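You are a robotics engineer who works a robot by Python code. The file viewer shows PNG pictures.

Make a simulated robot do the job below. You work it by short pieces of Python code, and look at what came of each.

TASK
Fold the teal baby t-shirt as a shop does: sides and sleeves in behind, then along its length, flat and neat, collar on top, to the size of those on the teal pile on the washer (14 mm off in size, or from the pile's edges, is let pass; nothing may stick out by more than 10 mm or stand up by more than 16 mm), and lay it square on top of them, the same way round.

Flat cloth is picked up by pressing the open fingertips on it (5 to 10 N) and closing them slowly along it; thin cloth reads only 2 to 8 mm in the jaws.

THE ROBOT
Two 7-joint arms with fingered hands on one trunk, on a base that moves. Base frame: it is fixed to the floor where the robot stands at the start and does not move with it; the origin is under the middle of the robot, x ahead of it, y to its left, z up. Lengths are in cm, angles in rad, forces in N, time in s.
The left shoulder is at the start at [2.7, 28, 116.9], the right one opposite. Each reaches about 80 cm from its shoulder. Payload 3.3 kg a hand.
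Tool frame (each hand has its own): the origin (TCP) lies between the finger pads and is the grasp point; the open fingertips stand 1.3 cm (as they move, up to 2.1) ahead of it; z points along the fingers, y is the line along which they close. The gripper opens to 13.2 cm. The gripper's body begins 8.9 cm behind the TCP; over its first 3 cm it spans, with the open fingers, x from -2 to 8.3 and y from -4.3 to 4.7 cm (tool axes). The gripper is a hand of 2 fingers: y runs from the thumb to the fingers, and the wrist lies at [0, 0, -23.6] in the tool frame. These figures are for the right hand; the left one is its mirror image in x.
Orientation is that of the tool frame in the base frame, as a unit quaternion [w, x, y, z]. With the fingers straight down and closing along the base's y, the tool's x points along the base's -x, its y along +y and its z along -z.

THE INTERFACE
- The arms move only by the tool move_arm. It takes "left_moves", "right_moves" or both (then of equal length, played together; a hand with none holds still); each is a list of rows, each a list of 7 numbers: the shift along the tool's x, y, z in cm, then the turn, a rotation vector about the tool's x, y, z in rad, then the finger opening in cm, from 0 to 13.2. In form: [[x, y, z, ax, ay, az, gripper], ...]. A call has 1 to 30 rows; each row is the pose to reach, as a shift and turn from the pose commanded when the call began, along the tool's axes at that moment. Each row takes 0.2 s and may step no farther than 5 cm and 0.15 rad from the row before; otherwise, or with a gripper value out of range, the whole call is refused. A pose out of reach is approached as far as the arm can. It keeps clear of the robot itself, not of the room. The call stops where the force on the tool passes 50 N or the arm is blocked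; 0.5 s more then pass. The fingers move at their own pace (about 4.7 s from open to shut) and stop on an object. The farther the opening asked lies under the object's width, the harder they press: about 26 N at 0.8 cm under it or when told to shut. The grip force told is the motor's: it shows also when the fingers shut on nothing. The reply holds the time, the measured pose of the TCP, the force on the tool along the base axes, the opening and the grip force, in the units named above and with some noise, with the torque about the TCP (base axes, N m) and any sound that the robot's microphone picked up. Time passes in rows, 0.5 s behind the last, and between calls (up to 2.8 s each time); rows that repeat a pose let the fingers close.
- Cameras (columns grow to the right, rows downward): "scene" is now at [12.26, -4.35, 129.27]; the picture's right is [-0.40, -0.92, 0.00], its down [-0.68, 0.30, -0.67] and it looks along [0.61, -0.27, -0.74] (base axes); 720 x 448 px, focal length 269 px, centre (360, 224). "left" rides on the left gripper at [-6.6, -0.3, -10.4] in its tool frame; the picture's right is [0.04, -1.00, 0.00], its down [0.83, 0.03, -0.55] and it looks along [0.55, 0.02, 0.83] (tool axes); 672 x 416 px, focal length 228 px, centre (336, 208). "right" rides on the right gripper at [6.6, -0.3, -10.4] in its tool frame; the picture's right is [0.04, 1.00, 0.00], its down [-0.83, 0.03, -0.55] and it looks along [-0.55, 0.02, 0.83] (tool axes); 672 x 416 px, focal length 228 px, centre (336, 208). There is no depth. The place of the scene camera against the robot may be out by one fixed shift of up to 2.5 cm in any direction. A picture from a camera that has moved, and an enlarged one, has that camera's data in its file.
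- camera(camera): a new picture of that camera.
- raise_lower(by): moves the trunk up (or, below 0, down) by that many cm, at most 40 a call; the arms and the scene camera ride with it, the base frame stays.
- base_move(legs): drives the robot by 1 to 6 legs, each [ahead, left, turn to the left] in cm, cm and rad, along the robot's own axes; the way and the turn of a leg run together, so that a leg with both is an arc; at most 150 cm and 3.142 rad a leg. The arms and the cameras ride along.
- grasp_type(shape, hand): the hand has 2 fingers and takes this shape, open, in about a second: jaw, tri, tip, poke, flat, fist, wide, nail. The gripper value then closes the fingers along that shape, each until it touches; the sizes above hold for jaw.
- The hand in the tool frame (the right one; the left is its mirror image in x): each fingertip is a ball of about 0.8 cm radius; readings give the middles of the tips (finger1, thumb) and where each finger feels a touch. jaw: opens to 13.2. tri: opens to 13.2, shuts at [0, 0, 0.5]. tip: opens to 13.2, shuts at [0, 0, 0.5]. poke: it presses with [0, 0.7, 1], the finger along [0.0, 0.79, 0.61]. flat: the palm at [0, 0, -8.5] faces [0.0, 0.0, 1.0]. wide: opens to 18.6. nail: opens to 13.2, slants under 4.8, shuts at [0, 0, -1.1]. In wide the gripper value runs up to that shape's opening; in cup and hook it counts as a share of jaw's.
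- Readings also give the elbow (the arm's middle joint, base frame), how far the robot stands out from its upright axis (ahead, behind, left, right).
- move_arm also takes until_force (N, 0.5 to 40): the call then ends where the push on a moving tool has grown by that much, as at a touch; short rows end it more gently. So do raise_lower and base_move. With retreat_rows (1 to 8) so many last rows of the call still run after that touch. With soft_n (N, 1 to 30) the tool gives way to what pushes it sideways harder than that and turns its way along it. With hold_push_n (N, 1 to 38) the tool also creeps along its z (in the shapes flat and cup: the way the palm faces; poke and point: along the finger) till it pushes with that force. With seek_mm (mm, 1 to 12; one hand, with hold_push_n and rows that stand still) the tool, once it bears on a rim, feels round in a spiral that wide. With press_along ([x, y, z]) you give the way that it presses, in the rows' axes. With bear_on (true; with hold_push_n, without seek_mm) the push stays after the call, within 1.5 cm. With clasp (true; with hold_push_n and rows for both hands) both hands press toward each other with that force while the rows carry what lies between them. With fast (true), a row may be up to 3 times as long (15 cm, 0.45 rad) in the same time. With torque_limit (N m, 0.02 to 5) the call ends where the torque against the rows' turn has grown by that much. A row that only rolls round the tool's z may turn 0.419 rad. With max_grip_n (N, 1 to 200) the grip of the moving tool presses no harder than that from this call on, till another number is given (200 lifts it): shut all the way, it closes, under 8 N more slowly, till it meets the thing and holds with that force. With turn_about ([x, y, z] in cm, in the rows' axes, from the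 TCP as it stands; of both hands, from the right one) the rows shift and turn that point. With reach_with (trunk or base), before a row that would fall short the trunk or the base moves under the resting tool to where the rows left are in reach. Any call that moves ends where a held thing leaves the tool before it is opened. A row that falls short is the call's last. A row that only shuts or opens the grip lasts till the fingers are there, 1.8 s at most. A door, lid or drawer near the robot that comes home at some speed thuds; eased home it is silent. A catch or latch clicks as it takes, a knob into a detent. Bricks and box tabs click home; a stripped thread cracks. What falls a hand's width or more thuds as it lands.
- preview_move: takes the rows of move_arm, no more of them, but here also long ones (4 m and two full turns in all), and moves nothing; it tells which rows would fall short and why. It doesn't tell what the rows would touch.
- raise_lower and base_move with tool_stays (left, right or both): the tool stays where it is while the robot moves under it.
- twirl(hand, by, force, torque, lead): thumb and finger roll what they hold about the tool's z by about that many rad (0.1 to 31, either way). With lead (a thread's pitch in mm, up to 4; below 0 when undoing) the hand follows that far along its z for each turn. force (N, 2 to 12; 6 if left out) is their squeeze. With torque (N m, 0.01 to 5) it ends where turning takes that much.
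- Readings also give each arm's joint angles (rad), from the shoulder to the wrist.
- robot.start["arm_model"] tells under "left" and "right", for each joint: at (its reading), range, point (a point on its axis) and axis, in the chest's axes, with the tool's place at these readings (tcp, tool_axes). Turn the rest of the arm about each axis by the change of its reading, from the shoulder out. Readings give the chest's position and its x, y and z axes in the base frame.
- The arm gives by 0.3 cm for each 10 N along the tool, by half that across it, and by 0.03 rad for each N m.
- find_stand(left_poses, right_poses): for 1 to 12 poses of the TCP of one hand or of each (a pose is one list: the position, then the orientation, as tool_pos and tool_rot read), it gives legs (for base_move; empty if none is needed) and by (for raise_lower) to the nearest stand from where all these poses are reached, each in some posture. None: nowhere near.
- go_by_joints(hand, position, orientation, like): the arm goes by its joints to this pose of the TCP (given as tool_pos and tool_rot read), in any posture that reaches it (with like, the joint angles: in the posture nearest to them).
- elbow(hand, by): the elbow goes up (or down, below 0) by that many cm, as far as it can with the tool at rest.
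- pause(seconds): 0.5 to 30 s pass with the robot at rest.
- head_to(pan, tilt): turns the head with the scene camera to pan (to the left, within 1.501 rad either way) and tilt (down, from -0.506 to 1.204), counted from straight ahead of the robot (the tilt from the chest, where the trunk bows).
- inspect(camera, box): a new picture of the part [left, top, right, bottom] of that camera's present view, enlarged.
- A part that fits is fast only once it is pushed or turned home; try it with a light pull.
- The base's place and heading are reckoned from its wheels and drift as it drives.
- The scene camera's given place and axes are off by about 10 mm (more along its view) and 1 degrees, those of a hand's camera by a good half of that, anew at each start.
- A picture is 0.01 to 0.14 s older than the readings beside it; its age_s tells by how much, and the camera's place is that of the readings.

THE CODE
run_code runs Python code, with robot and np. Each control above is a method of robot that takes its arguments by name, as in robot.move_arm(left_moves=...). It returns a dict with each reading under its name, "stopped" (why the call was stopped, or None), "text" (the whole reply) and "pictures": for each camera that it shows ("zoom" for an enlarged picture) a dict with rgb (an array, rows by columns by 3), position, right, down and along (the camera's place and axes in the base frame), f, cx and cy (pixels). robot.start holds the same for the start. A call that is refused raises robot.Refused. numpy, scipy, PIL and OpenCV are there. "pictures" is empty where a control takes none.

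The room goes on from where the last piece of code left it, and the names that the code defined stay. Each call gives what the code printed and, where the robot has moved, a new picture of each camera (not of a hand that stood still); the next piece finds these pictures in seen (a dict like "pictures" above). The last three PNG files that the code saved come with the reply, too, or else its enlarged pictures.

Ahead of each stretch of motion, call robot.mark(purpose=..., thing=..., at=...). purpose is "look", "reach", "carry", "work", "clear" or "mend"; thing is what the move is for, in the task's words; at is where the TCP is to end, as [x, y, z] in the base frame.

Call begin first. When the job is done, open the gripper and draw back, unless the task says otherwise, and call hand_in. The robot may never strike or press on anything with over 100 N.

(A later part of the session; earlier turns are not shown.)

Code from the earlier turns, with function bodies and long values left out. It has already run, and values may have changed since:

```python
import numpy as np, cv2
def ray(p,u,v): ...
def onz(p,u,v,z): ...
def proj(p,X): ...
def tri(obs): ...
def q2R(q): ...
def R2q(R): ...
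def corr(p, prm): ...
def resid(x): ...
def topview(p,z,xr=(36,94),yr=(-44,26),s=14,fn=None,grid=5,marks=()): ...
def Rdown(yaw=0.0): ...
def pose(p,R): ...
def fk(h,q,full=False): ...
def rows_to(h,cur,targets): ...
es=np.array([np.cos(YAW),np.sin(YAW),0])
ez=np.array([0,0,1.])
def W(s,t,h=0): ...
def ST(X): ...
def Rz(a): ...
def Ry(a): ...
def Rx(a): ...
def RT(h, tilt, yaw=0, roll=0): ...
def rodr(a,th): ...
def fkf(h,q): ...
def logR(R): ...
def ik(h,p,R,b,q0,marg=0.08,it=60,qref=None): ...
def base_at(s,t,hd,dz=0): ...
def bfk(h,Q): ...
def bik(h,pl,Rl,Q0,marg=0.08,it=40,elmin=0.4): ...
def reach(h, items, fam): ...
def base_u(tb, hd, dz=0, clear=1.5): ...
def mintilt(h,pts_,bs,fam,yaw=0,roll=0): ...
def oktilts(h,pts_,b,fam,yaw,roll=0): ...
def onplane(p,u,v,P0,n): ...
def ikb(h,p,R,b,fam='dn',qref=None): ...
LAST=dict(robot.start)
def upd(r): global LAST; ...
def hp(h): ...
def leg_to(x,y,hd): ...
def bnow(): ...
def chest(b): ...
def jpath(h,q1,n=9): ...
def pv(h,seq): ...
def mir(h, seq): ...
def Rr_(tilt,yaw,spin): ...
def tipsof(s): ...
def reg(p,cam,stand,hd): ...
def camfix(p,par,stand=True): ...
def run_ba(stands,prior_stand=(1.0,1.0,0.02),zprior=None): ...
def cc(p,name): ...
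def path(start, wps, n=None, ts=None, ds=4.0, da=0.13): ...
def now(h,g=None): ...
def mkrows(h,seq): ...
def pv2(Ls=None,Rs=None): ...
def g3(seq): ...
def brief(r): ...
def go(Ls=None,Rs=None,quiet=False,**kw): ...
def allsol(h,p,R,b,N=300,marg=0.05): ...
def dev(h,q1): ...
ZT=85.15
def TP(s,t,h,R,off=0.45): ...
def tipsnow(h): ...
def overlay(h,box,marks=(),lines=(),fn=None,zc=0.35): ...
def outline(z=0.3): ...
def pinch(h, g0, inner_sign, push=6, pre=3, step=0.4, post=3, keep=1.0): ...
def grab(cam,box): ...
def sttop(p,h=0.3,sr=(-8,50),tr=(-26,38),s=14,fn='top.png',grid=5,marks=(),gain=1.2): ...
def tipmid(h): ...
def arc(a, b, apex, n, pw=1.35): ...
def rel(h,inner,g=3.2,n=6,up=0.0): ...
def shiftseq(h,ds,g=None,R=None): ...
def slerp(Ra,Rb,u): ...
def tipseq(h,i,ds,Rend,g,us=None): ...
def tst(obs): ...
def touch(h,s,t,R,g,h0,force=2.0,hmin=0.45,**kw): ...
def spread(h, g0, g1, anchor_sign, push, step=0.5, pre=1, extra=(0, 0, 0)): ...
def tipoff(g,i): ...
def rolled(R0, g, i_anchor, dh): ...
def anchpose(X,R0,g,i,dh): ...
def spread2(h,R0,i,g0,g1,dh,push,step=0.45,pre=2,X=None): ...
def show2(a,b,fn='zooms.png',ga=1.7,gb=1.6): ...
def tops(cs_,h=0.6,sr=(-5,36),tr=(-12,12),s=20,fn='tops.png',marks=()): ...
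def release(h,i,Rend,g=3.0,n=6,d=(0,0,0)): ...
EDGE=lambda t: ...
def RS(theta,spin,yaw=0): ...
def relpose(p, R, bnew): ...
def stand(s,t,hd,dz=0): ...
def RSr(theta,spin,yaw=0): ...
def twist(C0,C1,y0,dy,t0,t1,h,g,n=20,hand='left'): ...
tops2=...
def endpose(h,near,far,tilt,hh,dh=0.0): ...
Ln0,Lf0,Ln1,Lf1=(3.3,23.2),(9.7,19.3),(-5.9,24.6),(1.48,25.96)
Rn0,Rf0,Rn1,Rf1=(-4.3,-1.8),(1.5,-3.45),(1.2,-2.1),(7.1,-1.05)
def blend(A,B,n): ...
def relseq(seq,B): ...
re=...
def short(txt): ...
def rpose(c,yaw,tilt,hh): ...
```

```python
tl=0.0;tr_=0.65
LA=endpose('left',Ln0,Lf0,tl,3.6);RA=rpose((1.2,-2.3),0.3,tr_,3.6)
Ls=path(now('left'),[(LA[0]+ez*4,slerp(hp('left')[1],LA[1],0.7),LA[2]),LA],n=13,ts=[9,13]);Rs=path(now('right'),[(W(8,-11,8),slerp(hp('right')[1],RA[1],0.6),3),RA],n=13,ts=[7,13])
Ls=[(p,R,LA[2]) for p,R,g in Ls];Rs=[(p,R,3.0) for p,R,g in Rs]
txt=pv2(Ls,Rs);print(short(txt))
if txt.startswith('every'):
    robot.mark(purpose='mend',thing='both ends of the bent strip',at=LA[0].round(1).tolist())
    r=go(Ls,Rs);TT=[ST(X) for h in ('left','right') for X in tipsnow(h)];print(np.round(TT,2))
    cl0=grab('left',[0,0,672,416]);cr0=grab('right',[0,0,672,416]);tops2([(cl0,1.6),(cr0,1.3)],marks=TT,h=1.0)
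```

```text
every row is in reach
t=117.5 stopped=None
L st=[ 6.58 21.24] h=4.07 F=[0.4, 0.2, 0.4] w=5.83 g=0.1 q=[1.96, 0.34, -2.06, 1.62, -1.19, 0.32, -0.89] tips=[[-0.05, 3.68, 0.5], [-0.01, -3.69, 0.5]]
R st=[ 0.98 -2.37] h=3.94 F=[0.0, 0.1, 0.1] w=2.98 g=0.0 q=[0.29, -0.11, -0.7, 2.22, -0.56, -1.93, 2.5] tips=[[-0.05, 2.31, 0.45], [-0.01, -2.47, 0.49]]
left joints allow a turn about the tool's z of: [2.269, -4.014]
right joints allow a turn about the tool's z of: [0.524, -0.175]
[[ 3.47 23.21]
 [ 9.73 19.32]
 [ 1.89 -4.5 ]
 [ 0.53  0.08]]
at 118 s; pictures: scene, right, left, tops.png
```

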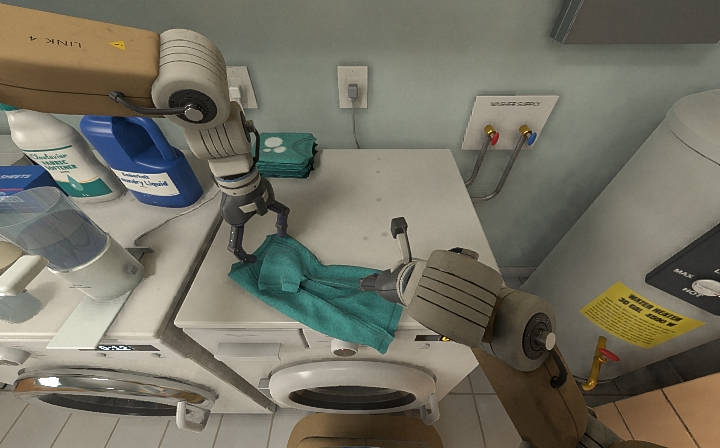

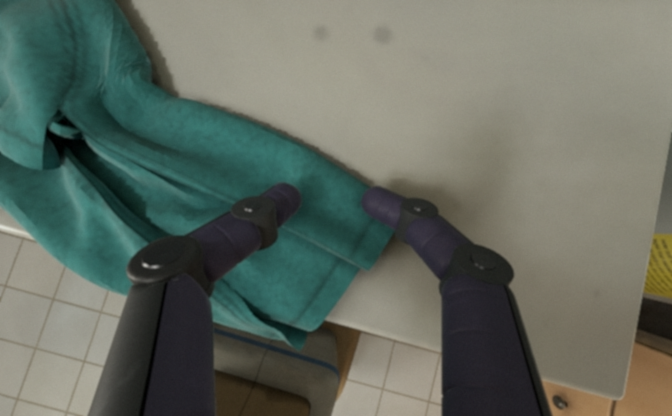

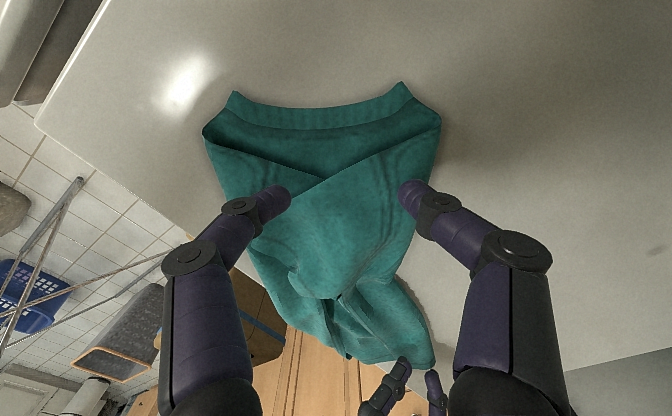

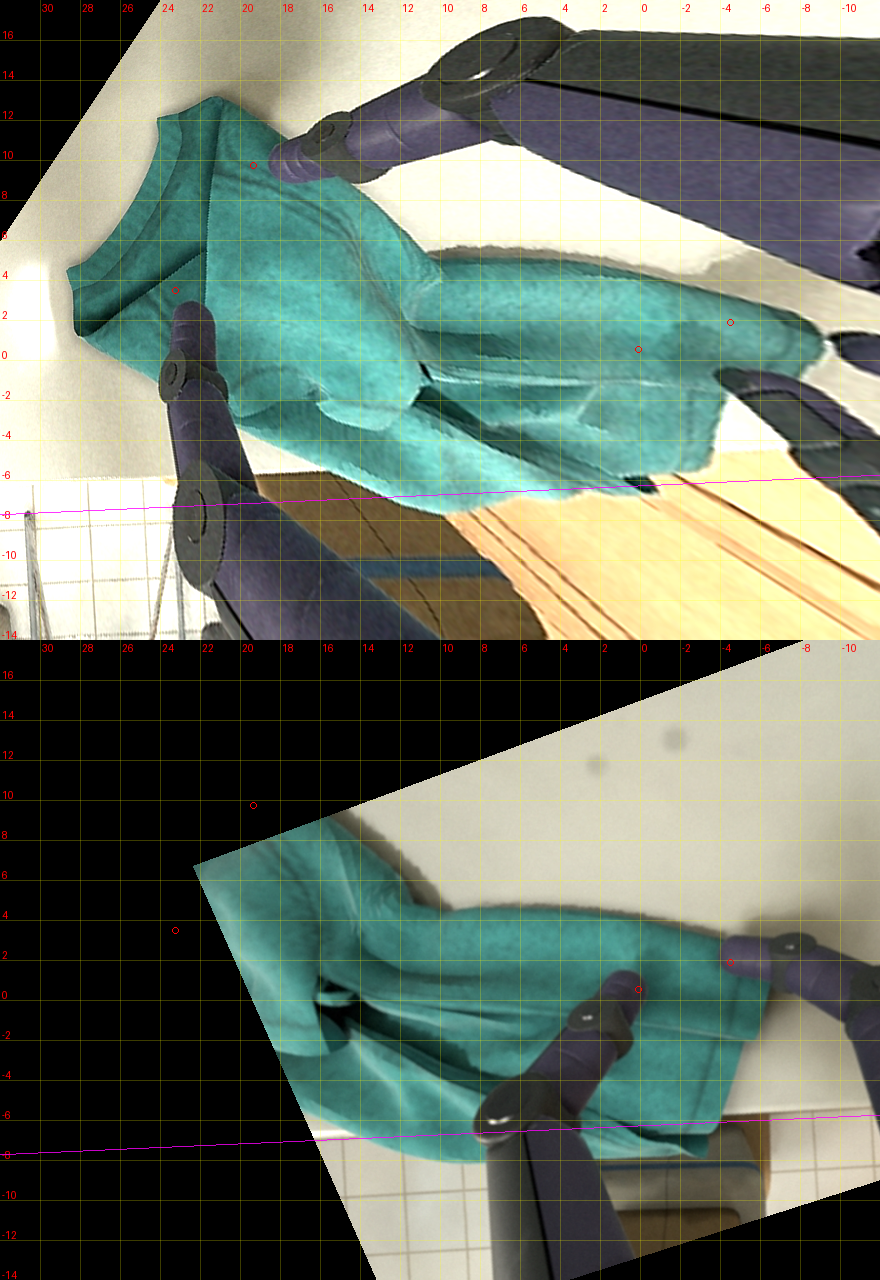

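```python
hs=(2.6,1.9,1.5,1.25,1.0,0.8,0.6)
Ls=[endpose('left',Ln0,Lf0,tl,h_) for h_ in hs];Rs=[rpose((0.9,-2.3),0.3,tr_,h_) for h_ in hs]
r=go(Ls,Rs,until_force=3,quiet=True);print(r['stopped'],tipmid('left'),tipmid('right'))
hL=tipmid('left')[2];hR=tipmid('right')[2]
L0=now('left',Ls[0][2]);R0_=now('right',3.0)
L1=endpose('left',Ln1,Lf1,tl,hL);R1_=rpose((6.1,-0.2),0.72,tr_,hR)
mid=lambda A,B,u:(A[0]+(B[0]-A[0])*u,slerp(A[1],B[1],u),A[2])
Ls=[L0]*3+blend(L0,mid(L0,L1,0.85),12);Rs=[R0_]*3+blend(R0_,mid(R0_,R1_,0.85),12)
txt=pv2(Ls,Rs);print(short(txt))
if txt.startswith('every'):
    robot.mark(purpose='mend',thing='pull the strip straight',at=Ls[-1][0].round(1).tolist())
    r=go(Ls,Rs,hold_push_n=6);TT=[ST(X) for h in ('left','right') for X in tipsnow(h)];print(np.round(TT,2),[round(X[2]-ZT,2) for h in ('left','right') for X in tipsnow(h)])
    cs2=grab('scene',[190,200,450,380]);cr0=grab('right',[0,0,672,416]);tops2([(cs2,1.3),(cr0,1.3)],marks=TT,h=0.8)
```

```text
stopped in row 7 (left hand): the force on the tool changed by as much as was asked; the commanded pose now lies on the row's line, as far along as the tool got [ 6.58226859 21.24830024  1.17494127] [ 0.77294316 -2.256656    1.13789722]
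every row is in reach
t=122.4 stopped=stopped in row 12 (right hand): the arm was blocked (upper arm on the robot's body); the commanded pose is now the measured one
L st=[ 2.2  23.25] h=1.64 F=[0.7, 0.2, 3.3] w=6.06 g=0.0 q=[1.9, 0.48, -2.0, 1.86, -1.22, 0.17, -0.43] tips=[[-0.05, 3.96, 0.61], [-0.01, -3.75, 0.48]]
R st=[ 3.16 -1.72] h=1.55 F=[-0.1, 0.6, 1.0] w=3.12 g=0.2 q=[0.19, -0.16, -0.52, 2.13, -0.55, -1.73, 2.11] tips=[[-0.01, 2.33, 0.5], [-0.01, -2.47, 0.49]]
left joints allow a turn about the tool's z of: [2.618, -3.491]
right joints allow a turn about the tool's z of: [1.047, 0.0]
the right upper arm leant on something, up to 30 N
stops so far: 1
stopped in row 12 (right hand): the arm was blocked (upper arm on the robot's body); the commanded pose is now the measured one
[[-1.68 24.03]
 [ 5.89 22.58]
 [ 4.54 -3.61]
 [ 2.2   0.58]] [np.float64(1.03), np.float64(1.16), np.float64(1.15), np.float64(1.15)]
at 122 s; pictures: scene, right, left, tops.png
```

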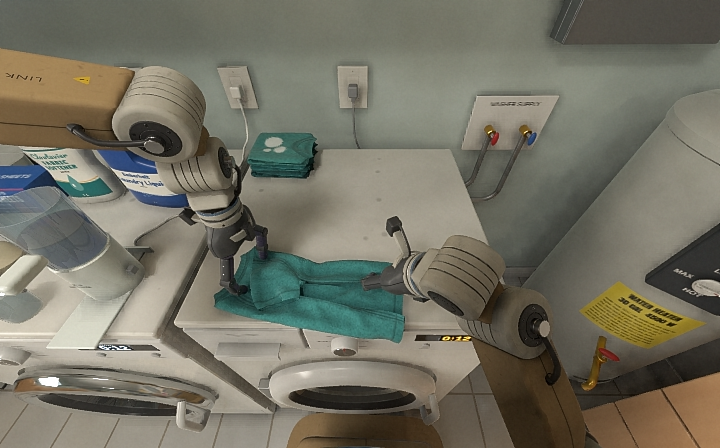

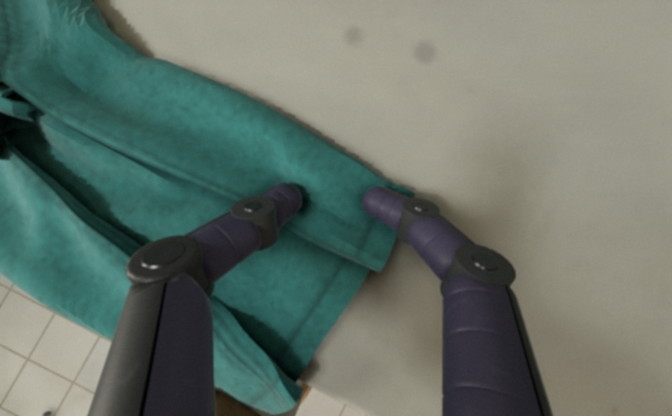

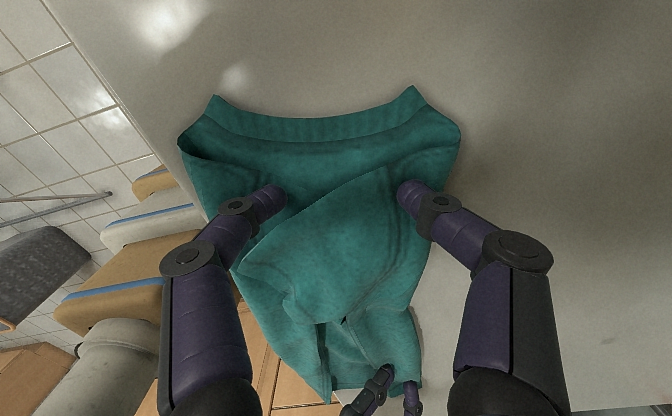

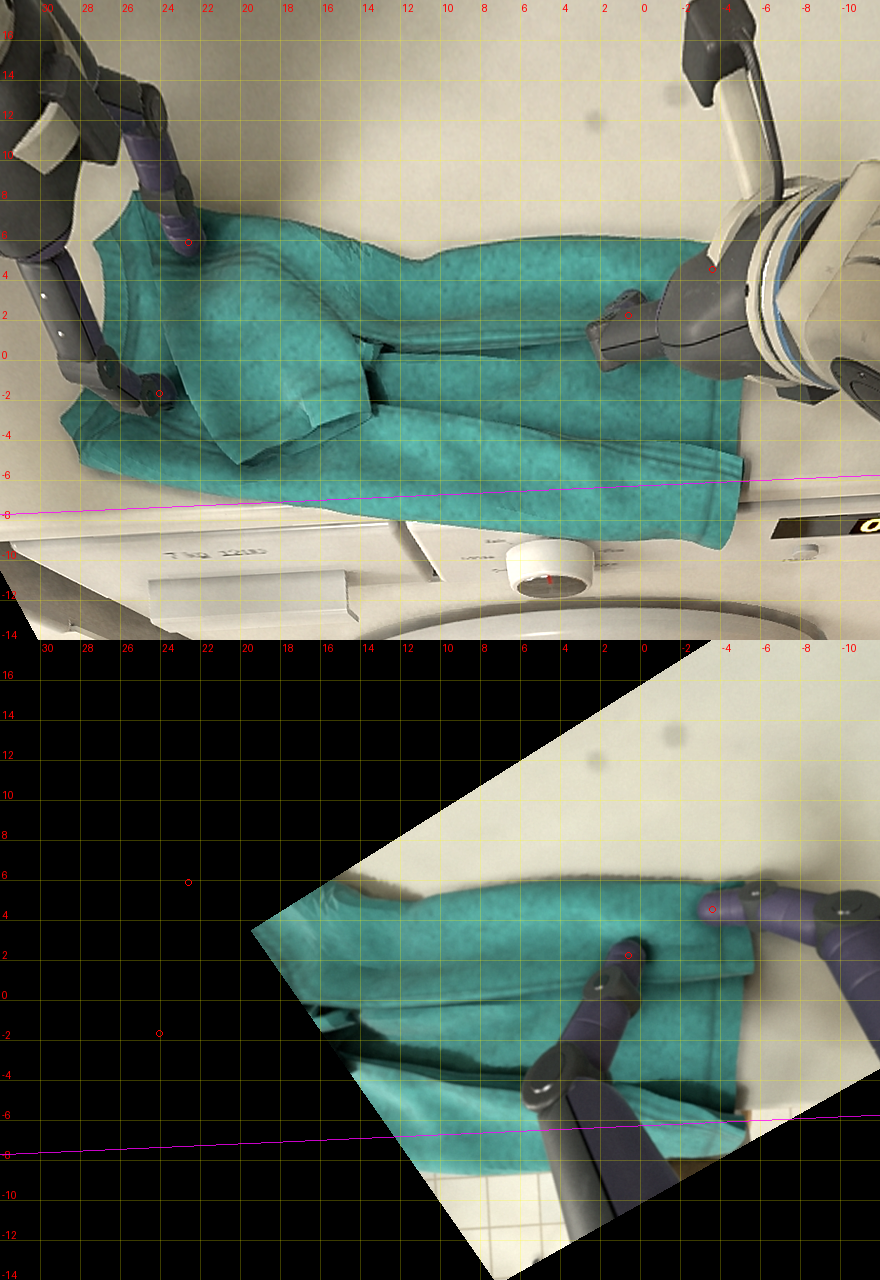

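```python
print(LAST['right_elbow'],LAST['chest position'])
hL=tipmid('left')[2];hR=tipmid('right')[2];print(hL,hR)
L0=now('left',5.9);R0_=now('right',3.0)
for y1,t1 in ((0.72,0.65),(0.6,0.65),(0.5,0.65),(0.6,0.55),(0.45,0.55)):
    L1=endpose('left',Ln1,Lf1,tl,hL-0.1);R1_=rpose((6.1,-0.2),y1,t1,hR-0.13)
    Ls=[(L0[0]-ez*0.1,)+L0[1:]]+blend((L0[0]-ez*0.1,)+L0[1:],L1,10);Rs=[(R0_[0]-ez*0.13,)+R0_[1:]]+blend((R0_[0]-ez*0.13,)+R0_[1:],R1_,10)
    print(y1,t1,short(pv2(Ls,Rs)))
    Q,E=allsol('right',R1_[0],R1_[1],bnow(),N=150);m=(Q[:,6]>0);o=np.argsort(Q[m][:,4])
    print([(Q[m][o][i][[0,1,2,4]].round(2).tolist()) for i in np.linspace(0,m.sum()-1,6).astype(int)])
```

```text
[21.9, -40.8, 89.4] [10.94, -19.92, 117.1]
1.0951016687280628 1.1467162787443783
0.72 0.65 every row is in reach
[[0.17, -0.35, -0.3, -0.48], [0.18, -0.3, -0.38, -0.28], [0.22, -0.22, -0.54, 0.13], [0.33, -0.12, -0.76, 0.71], [0.55, -0.05, -1.04, 1.42], [0.55, -0.05, -1.04, 1.42]]
0.6 0.65 every row is in reach
[[0.23, -0.35, -0.26, -0.96], [0.23, -0.35, -0.26, -0.96], [0.23, -0.28, -0.35, -0.72], [0.27, -0.14, -0.6, -0.09], [0.63, 0.01, -1.2, 1.38], [0.65, 0.01, -1.21, 1.42]]
0.5 0.65 every row is in reach
[[0.28, -0.35, -0.27, -1.21], [0.28, -0.34, -0.28, -1.18], [0.31, -0.12, -0.61, -0.39], [0.39, -0.01, -0.83, 0.16], [0.46, 0.02, -0.96, 0.48], [0.75, 0.05, -1.37, 1.42]]
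0.6 0.55 every row is in reach
[[0.28, -0.35, -0.33, -0.66], [0.28, -0.35, -0.33, -0.66], [0.29, -0.28, -0.44, -0.4], [0.36, -0.15, -0.66, 0.11], [0.73, -0.0, -1.22, 1.37], [0.75, -0.0, -1.24, 1.42]]
0.45 0.55 every row is in reach
[[0.32, -0.35, -0.35, -0.91], [0.33, -0.3, -0.41, -0.77], [0.4, -0.13, -0.7, -0.11], [0.48, -0.05, -0.88, 0.3], [0.83, 0.01, -1.38, 1.37], [0.85, 0.01, -1.4, 1.42]]
at 122 s; pictures: scene
```

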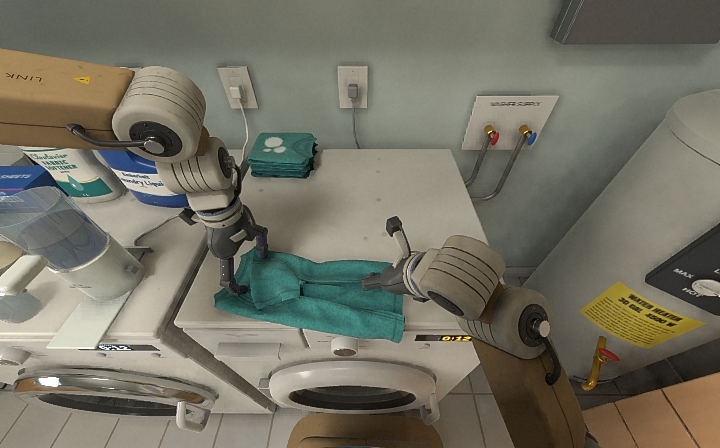

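```python
dt_=-4.5
Ln2=(Ln1[0]+0.2,Ln1[1]+dt_);Lf2=(Lf1[0]+0.2,Lf1[1]+dt_)
L1=endpose('left',Ln2,Lf2,tl,hL-0.1);R1_=rpose((6.3,-0.2+dt_),0.6,0.62,hR-0.13)
def blend2(A,B,n,pw=1.0):
    return [(A[0]+(B[0]-A[0])*u,slerp(A[1],B[1],u**pw),A[2]) for u in [0.5*(k/n+(k/n)**2*(3-2*k/n)) for k in range(1,n+1)]]
La=(L0[0]-ez*0.1,)+L0[1:];Ra=(R0_[0]-ez*0.13,)+R0_[1:]
Ls=[La]+blend2(La,L1,10);Rs=[Ra]+blend2(Ra,R1_,10,2.0)
q=np.array(LAST['right_joint angles'])
for p,R,g in Rs[::2]:
    q,e,P=ik('right',p,R,bnow(),q,marg=0.02);print(q.round(2),round(e,2))
for (pl,Rl,gl),(pr,Rr2,gr) in list(zip(Ls,Rs))[::2]:
    print(round(np.linalg.norm(pl+Rl@tipoff(gl,1)-pr-Rr2@tipoff(gr,0)),2),end=' ')
print(short(pv2(Ls,Rs)))
```

```text
[ 0.2  -0.15 -0.53  2.11 -0.55 -1.71  2.14] 0.03
[ 0.19 -0.16 -0.5   2.11 -0.55 -1.71  2.1 ] 0.03
[ 0.18 -0.19 -0.44  2.11 -0.54 -1.7   2.02] 0.0
[ 0.17 -0.23 -0.36  2.1  -0.53 -1.7   1.9 ] 0.0
[ 0.16 -0.29 -0.28  2.09 -0.53 -1.7   1.77] 0.0
[ 0.16 -0.33 -0.22  2.08 -0.52 -1.71  1.67] 0.0
26.14 26.41 26.88 27.5 28.14 28.62 every row is in reach
at 122 s; pictures: scene
```

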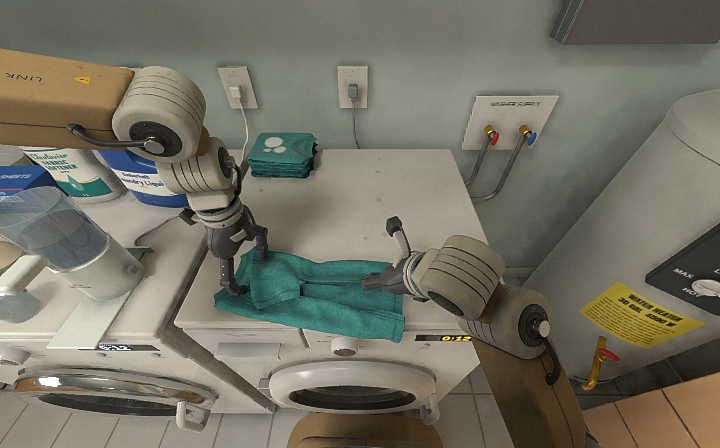

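```python
robot.mark(purpose='mend',thing='right elbow clear of the chest',at=LAST['right_tool_pos'])
r=upd(robot.elbow(hand='right',by=3));brief(r);print(r['right_elbow'])
```

```text
t=124.0 stopped=None
L st=[ 2.17 23.23] h=1.62 F=[-0.3, 0.5, 3.0] w=5.97 g=0.1 q=[1.9, 0.48, -2.0, 1.86, -1.22, 0.17, -0.43] tips=[[0.02, 3.76, 0.5], [-0.02, -3.86, 0.43]]
R st=[ 3.15 -1.61] h=1.57 F=[0.0, 0.2, 1.0] w=3.04 g=0.1 q=[0.54, 0.15, -1.14, 2.13, 0.66, -1.74, 1.68] tips=[[-0.03, 2.29, 0.53], [-0.01, -2.47, 0.49]]
the right upper arm leant on something, up to 28 N
stops so far: 1
[31.0, -47.7, 92.2]
at 124 s; pictures: scene
```

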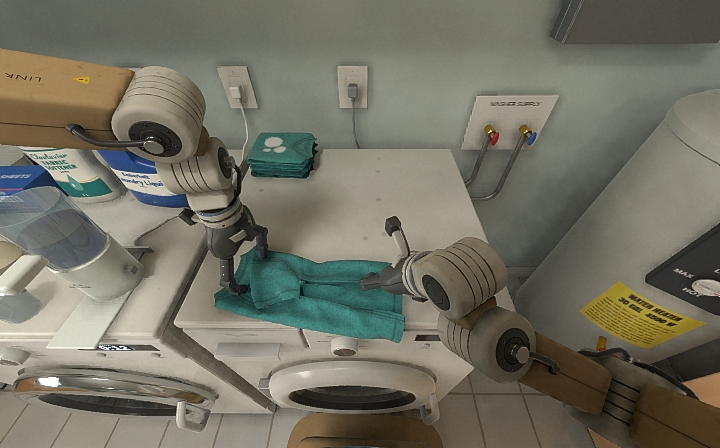

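```python
def q2path(h,seq,b=None,every=2):
    q=np.array(LAST[h+'_joint angles']);o=[]
    for p,R,g in seq:
        q,e,P=ik(h,p,R,bnow() if b is None else b,q,marg=0.02);o.append(q.copy())
    o=np.array(o);return o
L0=now('left',5.9);R0_=now('right',3.0);hL=tipmid('left')[2];hR=tipmid('right')[2]
L1=endpose('left',Ln2,Lf2,tl,hL-0.1);R1_=rpose((6.3,-0.2+dt_),0.65,0.62,hR-0.16)
La=(L0[0]-ez*0.1,)+L0[1:];Ra=(R0_[0]-ez*0.16,)+R0_[1:]
Ls=[La]+blend2(La,L1,11);Rs=[Ra]+blend2(Ra,R1_,11)
print(q2path('right',Rs)[:,1].round(2));txt=pv2(Ls,Rs);print(short(txt))
if txt.startswith('every'):
    robot.mark(purpose='mend',thing='pull the strip straight',at=Ls[-1][0].round(1).tolist())
    r=go(Ls,Rs);TT=[ST(X) for h in ('left','right') for X in tipsnow(h)];print(np.round(TT,2),[round(X[2]-ZT,2) for h in ('left','right') for X in tipsnow(h)])
    cs2=grab('scene',[190,200,450,380]);cr0=grab('right',[0,0,672,416]);tops2([(cs2,1.3),(cr0,1.3)],marks=TT,h=0.8)
```

```text
[ 0.14  0.13  0.13  0.11  0.1   0.08  0.06  0.04  0.02  0.01 -0.01 -0.02]
every row is in reach
t=126.9 stopped=None
L st=[-2.   20.78] h=1.58 F=[1.5, 0.4, 5.2] w=5.91 g=0.0 q=[1.92, 0.45, -1.99, 2.05, -1.19, 0.12, 0.15] tips=[[0.02, 3.76, 0.5], [-0.14, -3.85, 0.47]]
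R st=[ 6.07 -4.82] h=1.45 F=[-1.0, 1.5, 4.6] w=2.91 g=0.0 q=[0.35, -0.02, -0.72, 2.08, 0.72, -1.75, 1.03] tips=[[-0.03, 2.29, 0.53], [-0.01, -2.47, 0.49]]
left joints allow a turn about the tool's z of: [3.142, -2.793]
right joints allow a turn about the tool's z of: [2.094, -1.745]
stops so far: 1
[[-5.7  20.09]
 [ 1.76 21.6 ]
 [ 7.69 -6.46]
 [ 4.79 -2.69]] [np.float64(1.08), np.float64(1.11), np.float64(0.99), np.float64(1.06)]
at 127 s; pictures: scene, right, left, tops.png
```

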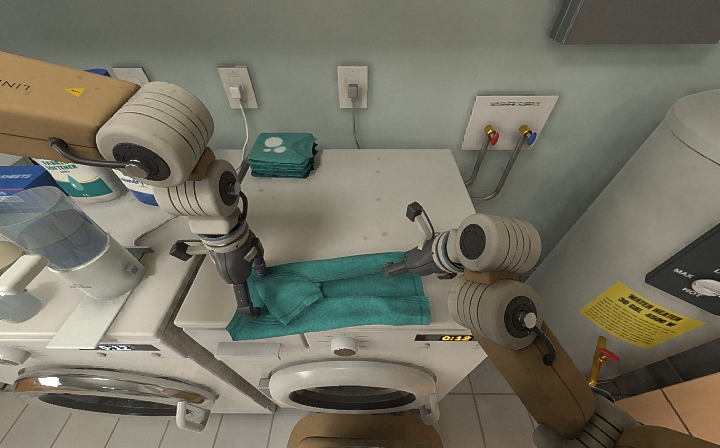

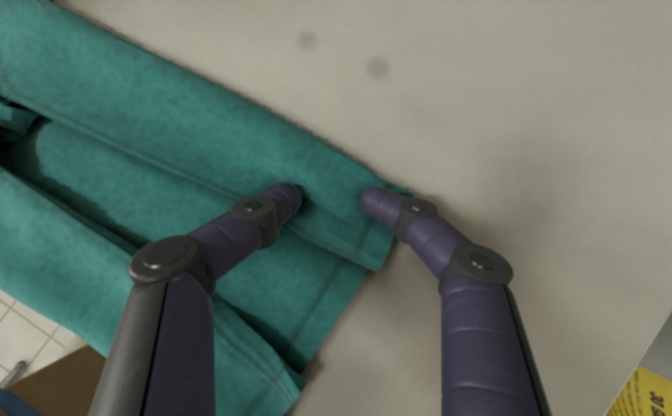

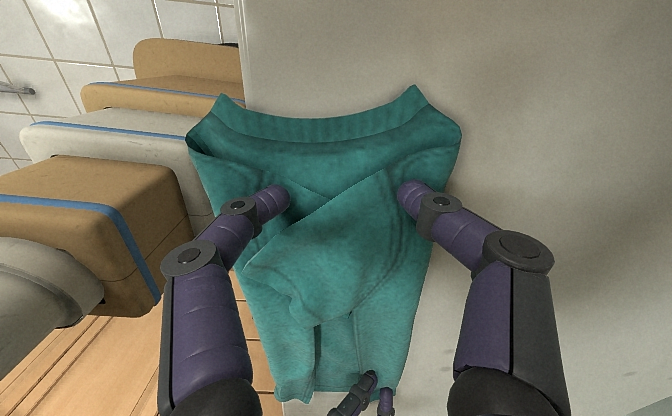

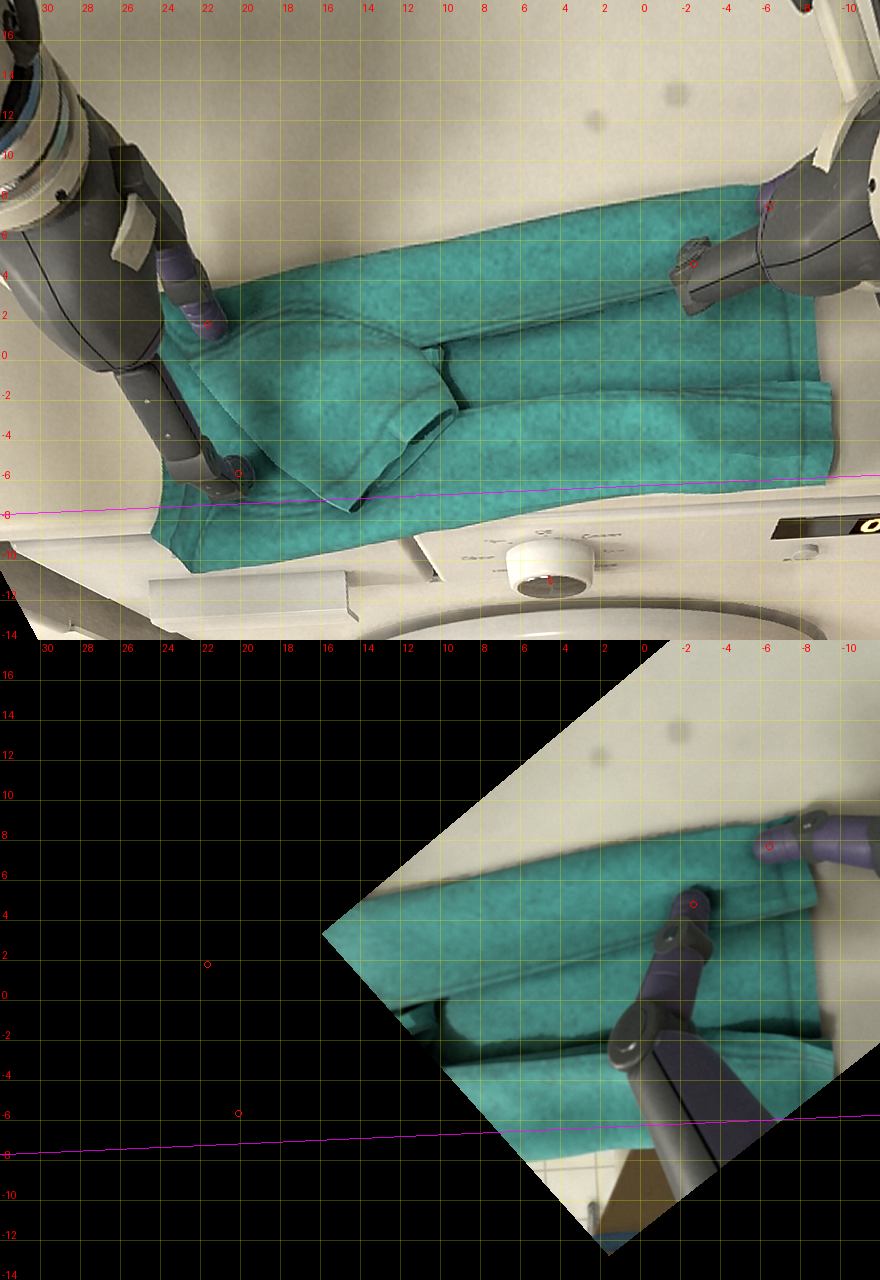

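```python
X=tipsnow('right')[0];Rs=tipseq('right',0,[(0,0,0)]*4,RT('right',0.55,0.78),3.0)
print(q2path('right',Rs)[:,:2].round(2));txt=pv2(None,Rs);print(short(txt))
if txt.startswith('every') and q2path('right',Rs)[:,1].min()>-0.09:
    robot.mark(purpose='mend',thing='square the hem of the strip',at=Rs[-1][0].round(1).tolist())
    r=go(None,Rs);TT=[ST(X) for h in ('left','right') for X in tipsnow(h)];print(np.round(TT,2),[round(X[2]-ZT,2) for h in ('left','right') for X in tipsnow(h)])
    cs2=grab('scene',[190,200,450,380]);cr0=grab('right',[0,0,672,416]);tops2([(cs2,1.3),(cr0,1.3)],marks=TT,h=0.8,tr=(-14,30))
```

```text
[[ 0.34 -0.04]
 [ 0.35 -0.06]
 [ 0.36 -0.07]
 [ 0.36 -0.09]]
every row is in reach
t=128.1 stopped=None
L st=[-2.01 20.76] h=1.58 F=[1.2, 0.2, 5.1] w=5.89 g=0.1 q=[1.92, 0.45, -1.99, 2.05, -1.19, 0.12, 0.15] tips=[[0.02, 3.76, 0.5], [-0.14, -3.85, 0.47]]
R st=[ 5.91 -5.  ] h=1.49 F=[-0.3, 1.0, 3.5] w=3.06 g=0.2 q=[0.37, -0.08, -0.63, 2.04, 0.69, -1.86, 0.85] tips=[[-0.03, 2.36, 0.54], [-0.04, -2.22, 0.36]]
right joints allow a turn about the tool's z of: [2.269, -0.698]
stops so far: 1
[[-5.71 20.08]
 [ 1.75 21.57]
 [ 7.75 -6.5 ]
 [ 4.46 -3.32]] [np.float64(1.08), np.float64(1.11), np.float64(1.02), np.float64(1.16)]
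at 128 s; pictures: scene, right, tops.png
```

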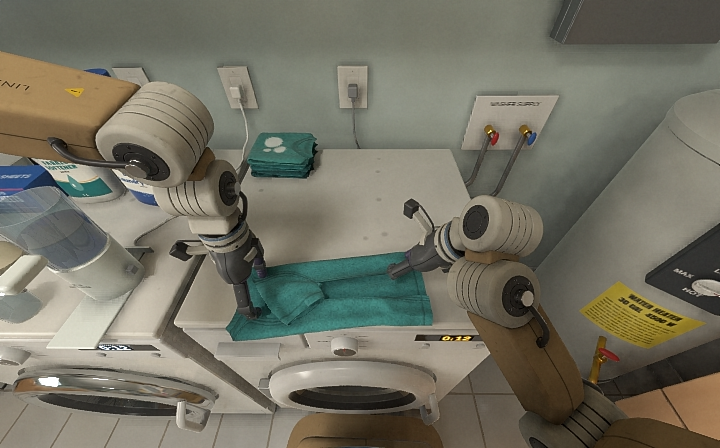

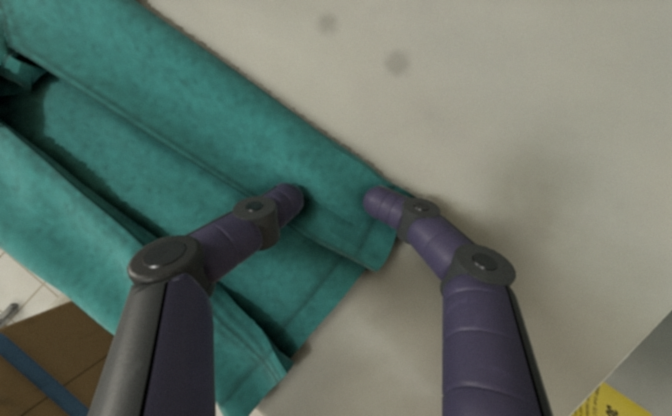

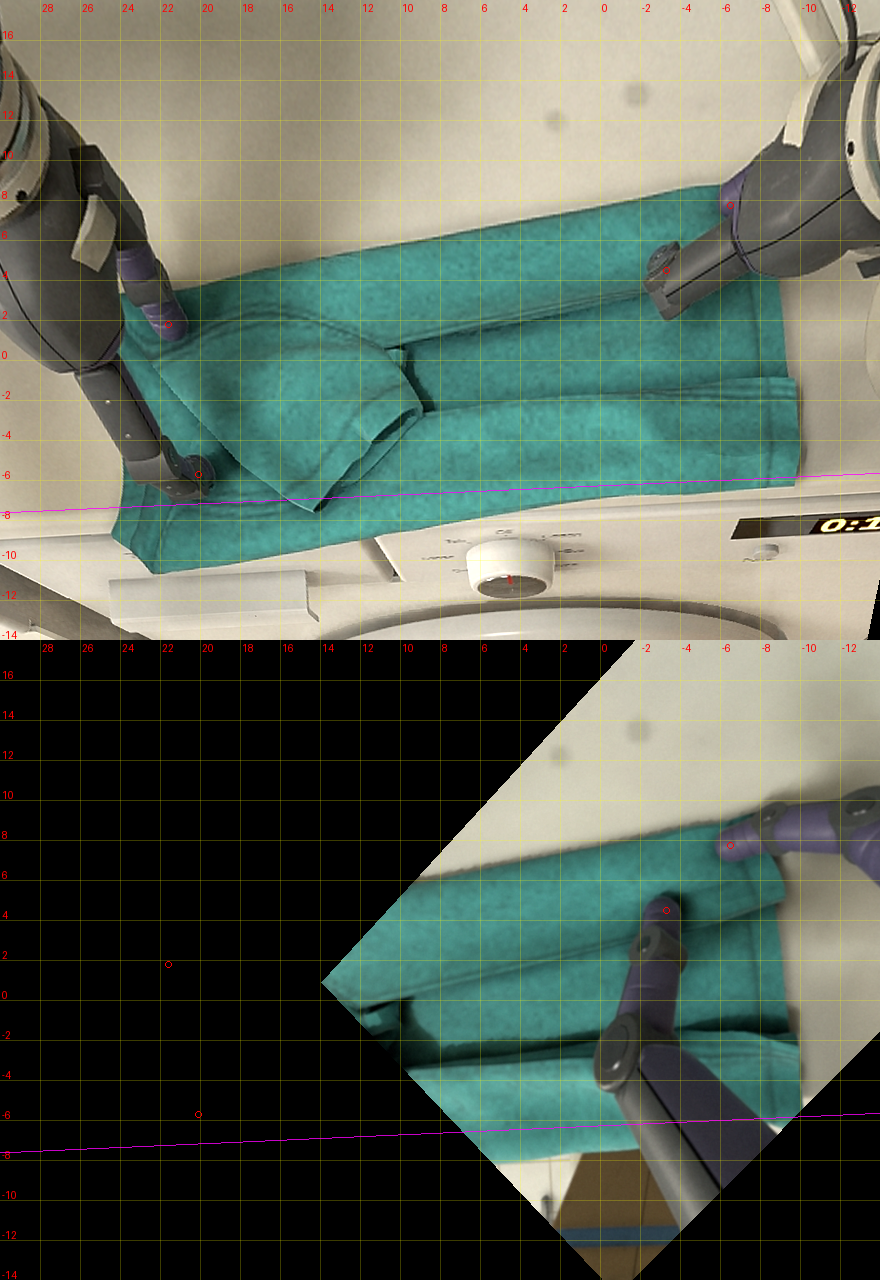

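```python
p,R=hp('left');Ls=path(now('left',5.9),[(p+ez*3,R,5.9),(p+ez*12+es*1,R,5.9)],n=6,ts=[2.5,6])
p,R=hp('right');Rs=path(now('right',3.0),[(p+ez*3,R,3.0),(p+ez*7+es*5,RT('right',0.85,0.35),4.0)],n=6,ts=[2,6])
print(q2path('right',Rs)[:,:2].round(2).T);txt=pv2(Ls,Rs);print(short(txt))
if txt.startswith('every'):
    robot.mark(purpose='clear',thing='folded strip of the teal t-shirt',at=Rs[-1][0].round(1).tolist())
    r=go(Ls,Rs)
    cs2=grab('scene',[190,220,460,370]);cr0=grab('right',[0,0,672,416]);cl0=grab('left',[0,0,672,416]);tops2([(cs2,1.3),(cl0,1.5),(cr0,1.3)],h=0.8,tr=(-14,30),sr=(-14,12),s=18)
    PRE=dict(scene=cs2,left=cl0,right=cr0,full=cc(robot.camera(camera='scene')['pictures']['scene'],'scene'))
```

```text
[[ 0.41  0.45  0.46  0.49  0.55  0.65]
 [-0.08 -0.07 -0.    0.06  0.13  0.19]]
every row is in reach
t=130.6 stopped=None
L st=[-1.04 20.74] h=13.48 F=[0.5, 0.1, 0.1] w=5.93 g=0.1 q=[2.28, 0.44, -1.99, 2.02, -1.21, 0.5, 0.12] tips=[[-0.05, 3.68, 0.53], [-0.14, -3.85, 0.47]]
R st=[10.92 -5.06] h=8.40 F=[0.3, -0.1, 0.2] w=3.88 g=0.0 q=[0.66, 0.2, -1.04, 2.12, 0.65, -1.66, 1.75] tips=[[0.05, 2.82, 0.5], [-0.01, -2.82, 0.51]]
left joints allow a turn about the tool's z of: [3.142, -2.793]
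right joints allow a turn about the tool's z of: [1.396, -4.712]
stops so far: 1
at 131 s; pictures: scene, right, left, tops.png
```

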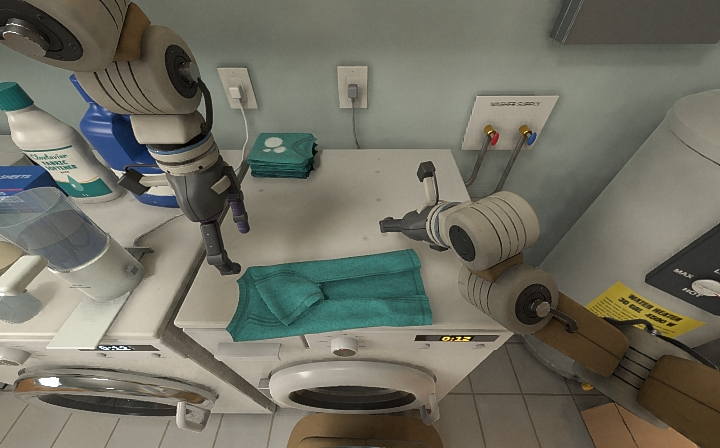

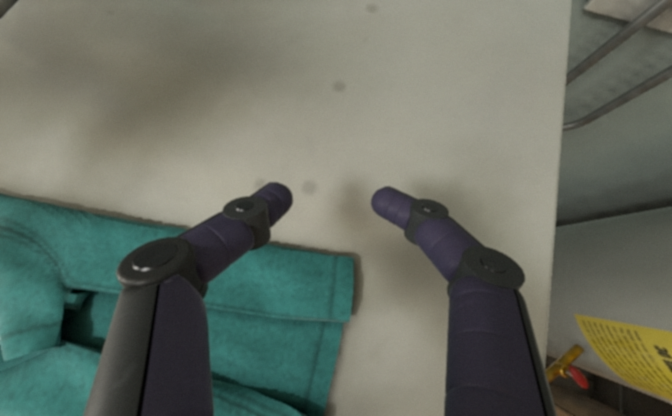

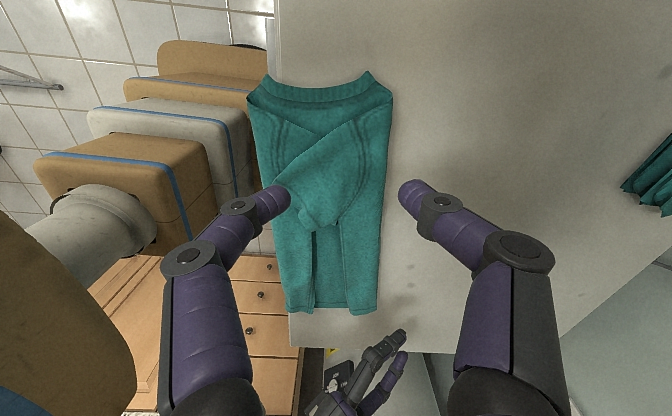

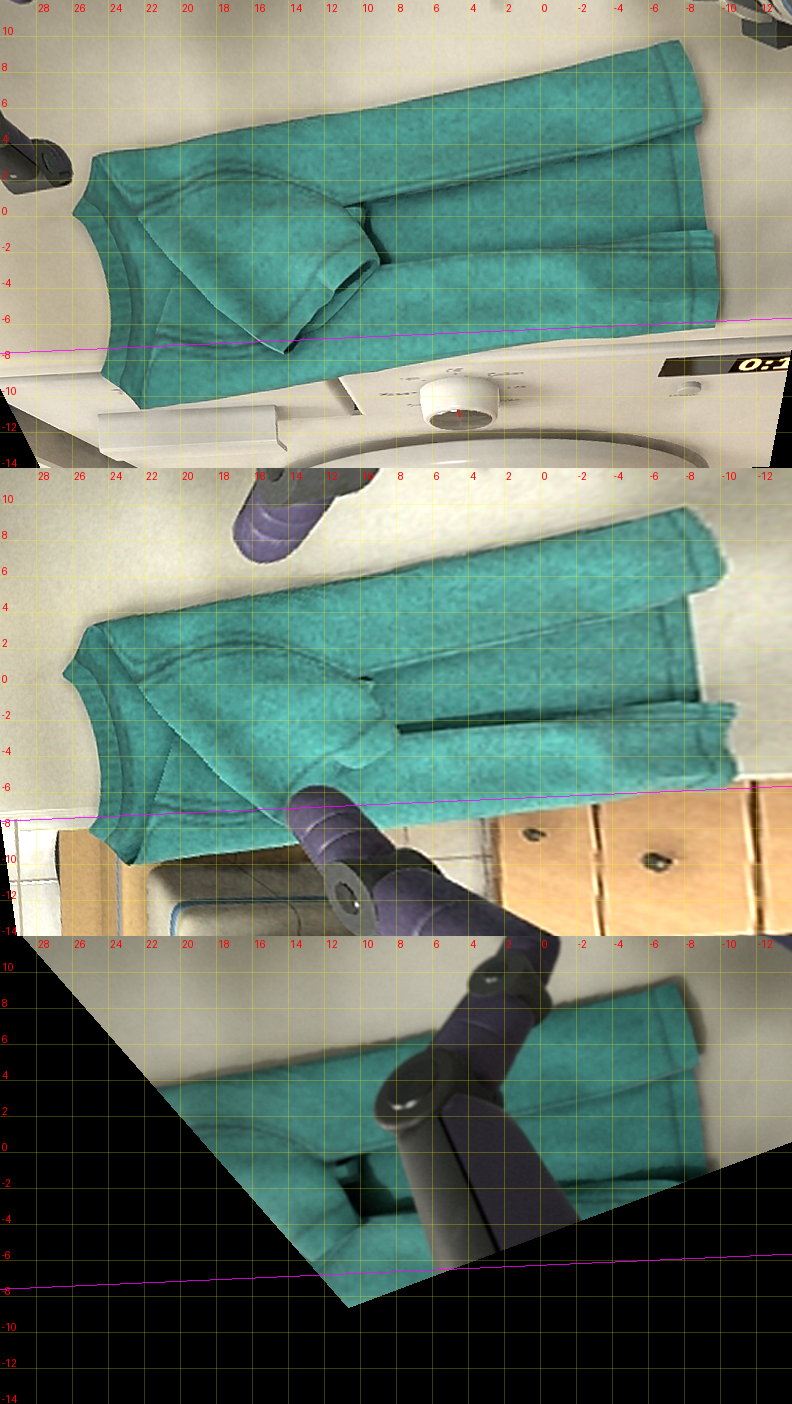

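```python
AX=0.186
def flipseq(P0,P1,ax,n=22,th0=0.3,th1=0.5,sp0=-1.57,sp1=1.3,yw0=0.0,yw1=0.0,k=1.0):
    P0=np.array(P0,float);P1=np.array(P1,float);r=np.linalg.norm((P1-P0)[:2])/2;out=[]
    for i in range(1,n+1):
        u=i/n;u=0.6*u+0.4*u*u*(3-2*u);ph=np.pi*u;a=(1-np.cos(ph))/2
        p=P0+(P1-P0)*a;p[2]=P0[2]+(P1[2]-P0[2])*u+(r*k-(P0[2]+P1[2])/2+0.5)*np.sin(ph)
        th=th0+(th1-th0)*u-0.12*np.sin(ph)
        R=RT('right',np.pi/2-th,ax+yw0+(yw1-yw0)*u)@Rz(sp0+(sp1-sp0)*(i/n))
        out.append((TP(*p,R,0.3),R,0))
    return out
P0=(-8.7,20,0.3);P1=(-3.9,-7.4,3.6)
Rg=RT('right',np.pi/2-0.3,AX)@Rz(-1.57)
for sb,tb,hd in ((-67,26,0.12),(-67,30,0.12),(-64,28,0.12),(-70,26,0.12),(-67,22,0.2),(-64,24,0.0),(-67,32,0.0),(-70,30,0.2)):
    B=stand(sb,tb,hd,0)
    app=[(W(-13,19,1),Rg,4),(TP(*P0,Rg),Rg,4)]
    app=relseq(app,B);fl=relseq(flipseq(P0,P1,AX,n=12),B)
    pre=path(now('right'),[app[0]],n=8,ts=[8])
    seq=pre+app[1:]+fl;Q=q2path('right',seq)
    print(sb,tb,hd,short(pv2(None,seq)),'q2min',Q[:,1].min().round(2),'q1',Q[Q[:,1].argmin(),0].round(2),'start',Q[8].round(1),'end',Q[-1].round(1))
```

```text
-67 26 0.12 every row is in reach q2min 0.01 q1 0.51 start [ 1.4  0.2 -2.3  1.5  0.4 -1.2  1.9] end [ 0.5  0.   0.6  1.5 -0.8 -0.9  3. ]
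-67 30 0.12 every row is in reach q2min 0.08 q1 0.56 start [ 1.3  0.3 -2.3  1.6  0.7 -1.1  1.6] end [ 0.6  0.1  0.7  1.5 -0.9 -0.9  3. ]
-64 28 0.12 every row is in reach q2min -0.06 q1 0.52 start [ 1.6  0.  -2.5  1.7 -0.2 -1.3  2.7] end [ 0.5 -0.1  0.8  1.6 -1.  -1.   3. ]
-70 26 0.12 every row is in reach q2min 0.09 q1 0.57 start [ 1.3  0.2 -2.1  1.4  0.4 -1.   1.7] end [ 0.6  0.1  0.4  1.4 -0.7 -0.9  3. ]
-67 22 0.2 every row is in reach q2min -0.04 q1 0.43 start [ 1.4  0.2 -2.3  1.6  0.3 -1.3  2. ] end [ 0.4 -0.   0.6  1.7 -0.7 -1.   3. ]
-64 24 0.0 every row is in reach q2min -0.05 q1 0.49 start [ 1.4  0.  -2.3  1.5  0.3 -1.2  1.9] end [ 0.5 -0.   0.3  1.6 -0.7 -0.9  3. ]
-67 32 0.0 every row is in reach q2min 0.14 q1 0.66 start [ 1.3  0.3 -2.2  1.5  0.5 -1.   1.6] end [ 0.7  0.1  0.4  1.2 -0.8 -0.8  3. ]
-70 30 0.2 every row is in reach q2min 0.15 q1 0.57 start [ 1.4  0.4 -2.3  1.6  0.6 -1.1  1.7] end [ 0.6  0.1  0.7  1.4 -0.9 -0.9  3. ]
at 131 s; pictures: scene
```

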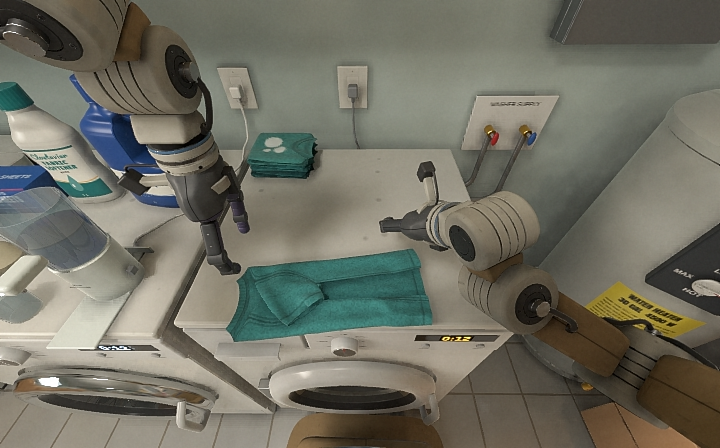

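```python
import inspect as _i
r=robot.camera(camera='scene')
from PIL import Image
Image.fromarray(r['pictures']['scene']['rgb']).resize((1440,896),Image.LANCZOS).save('s.png')
print(r['text'])
```

```text
taken
at 131 s; pictures: s.png
```

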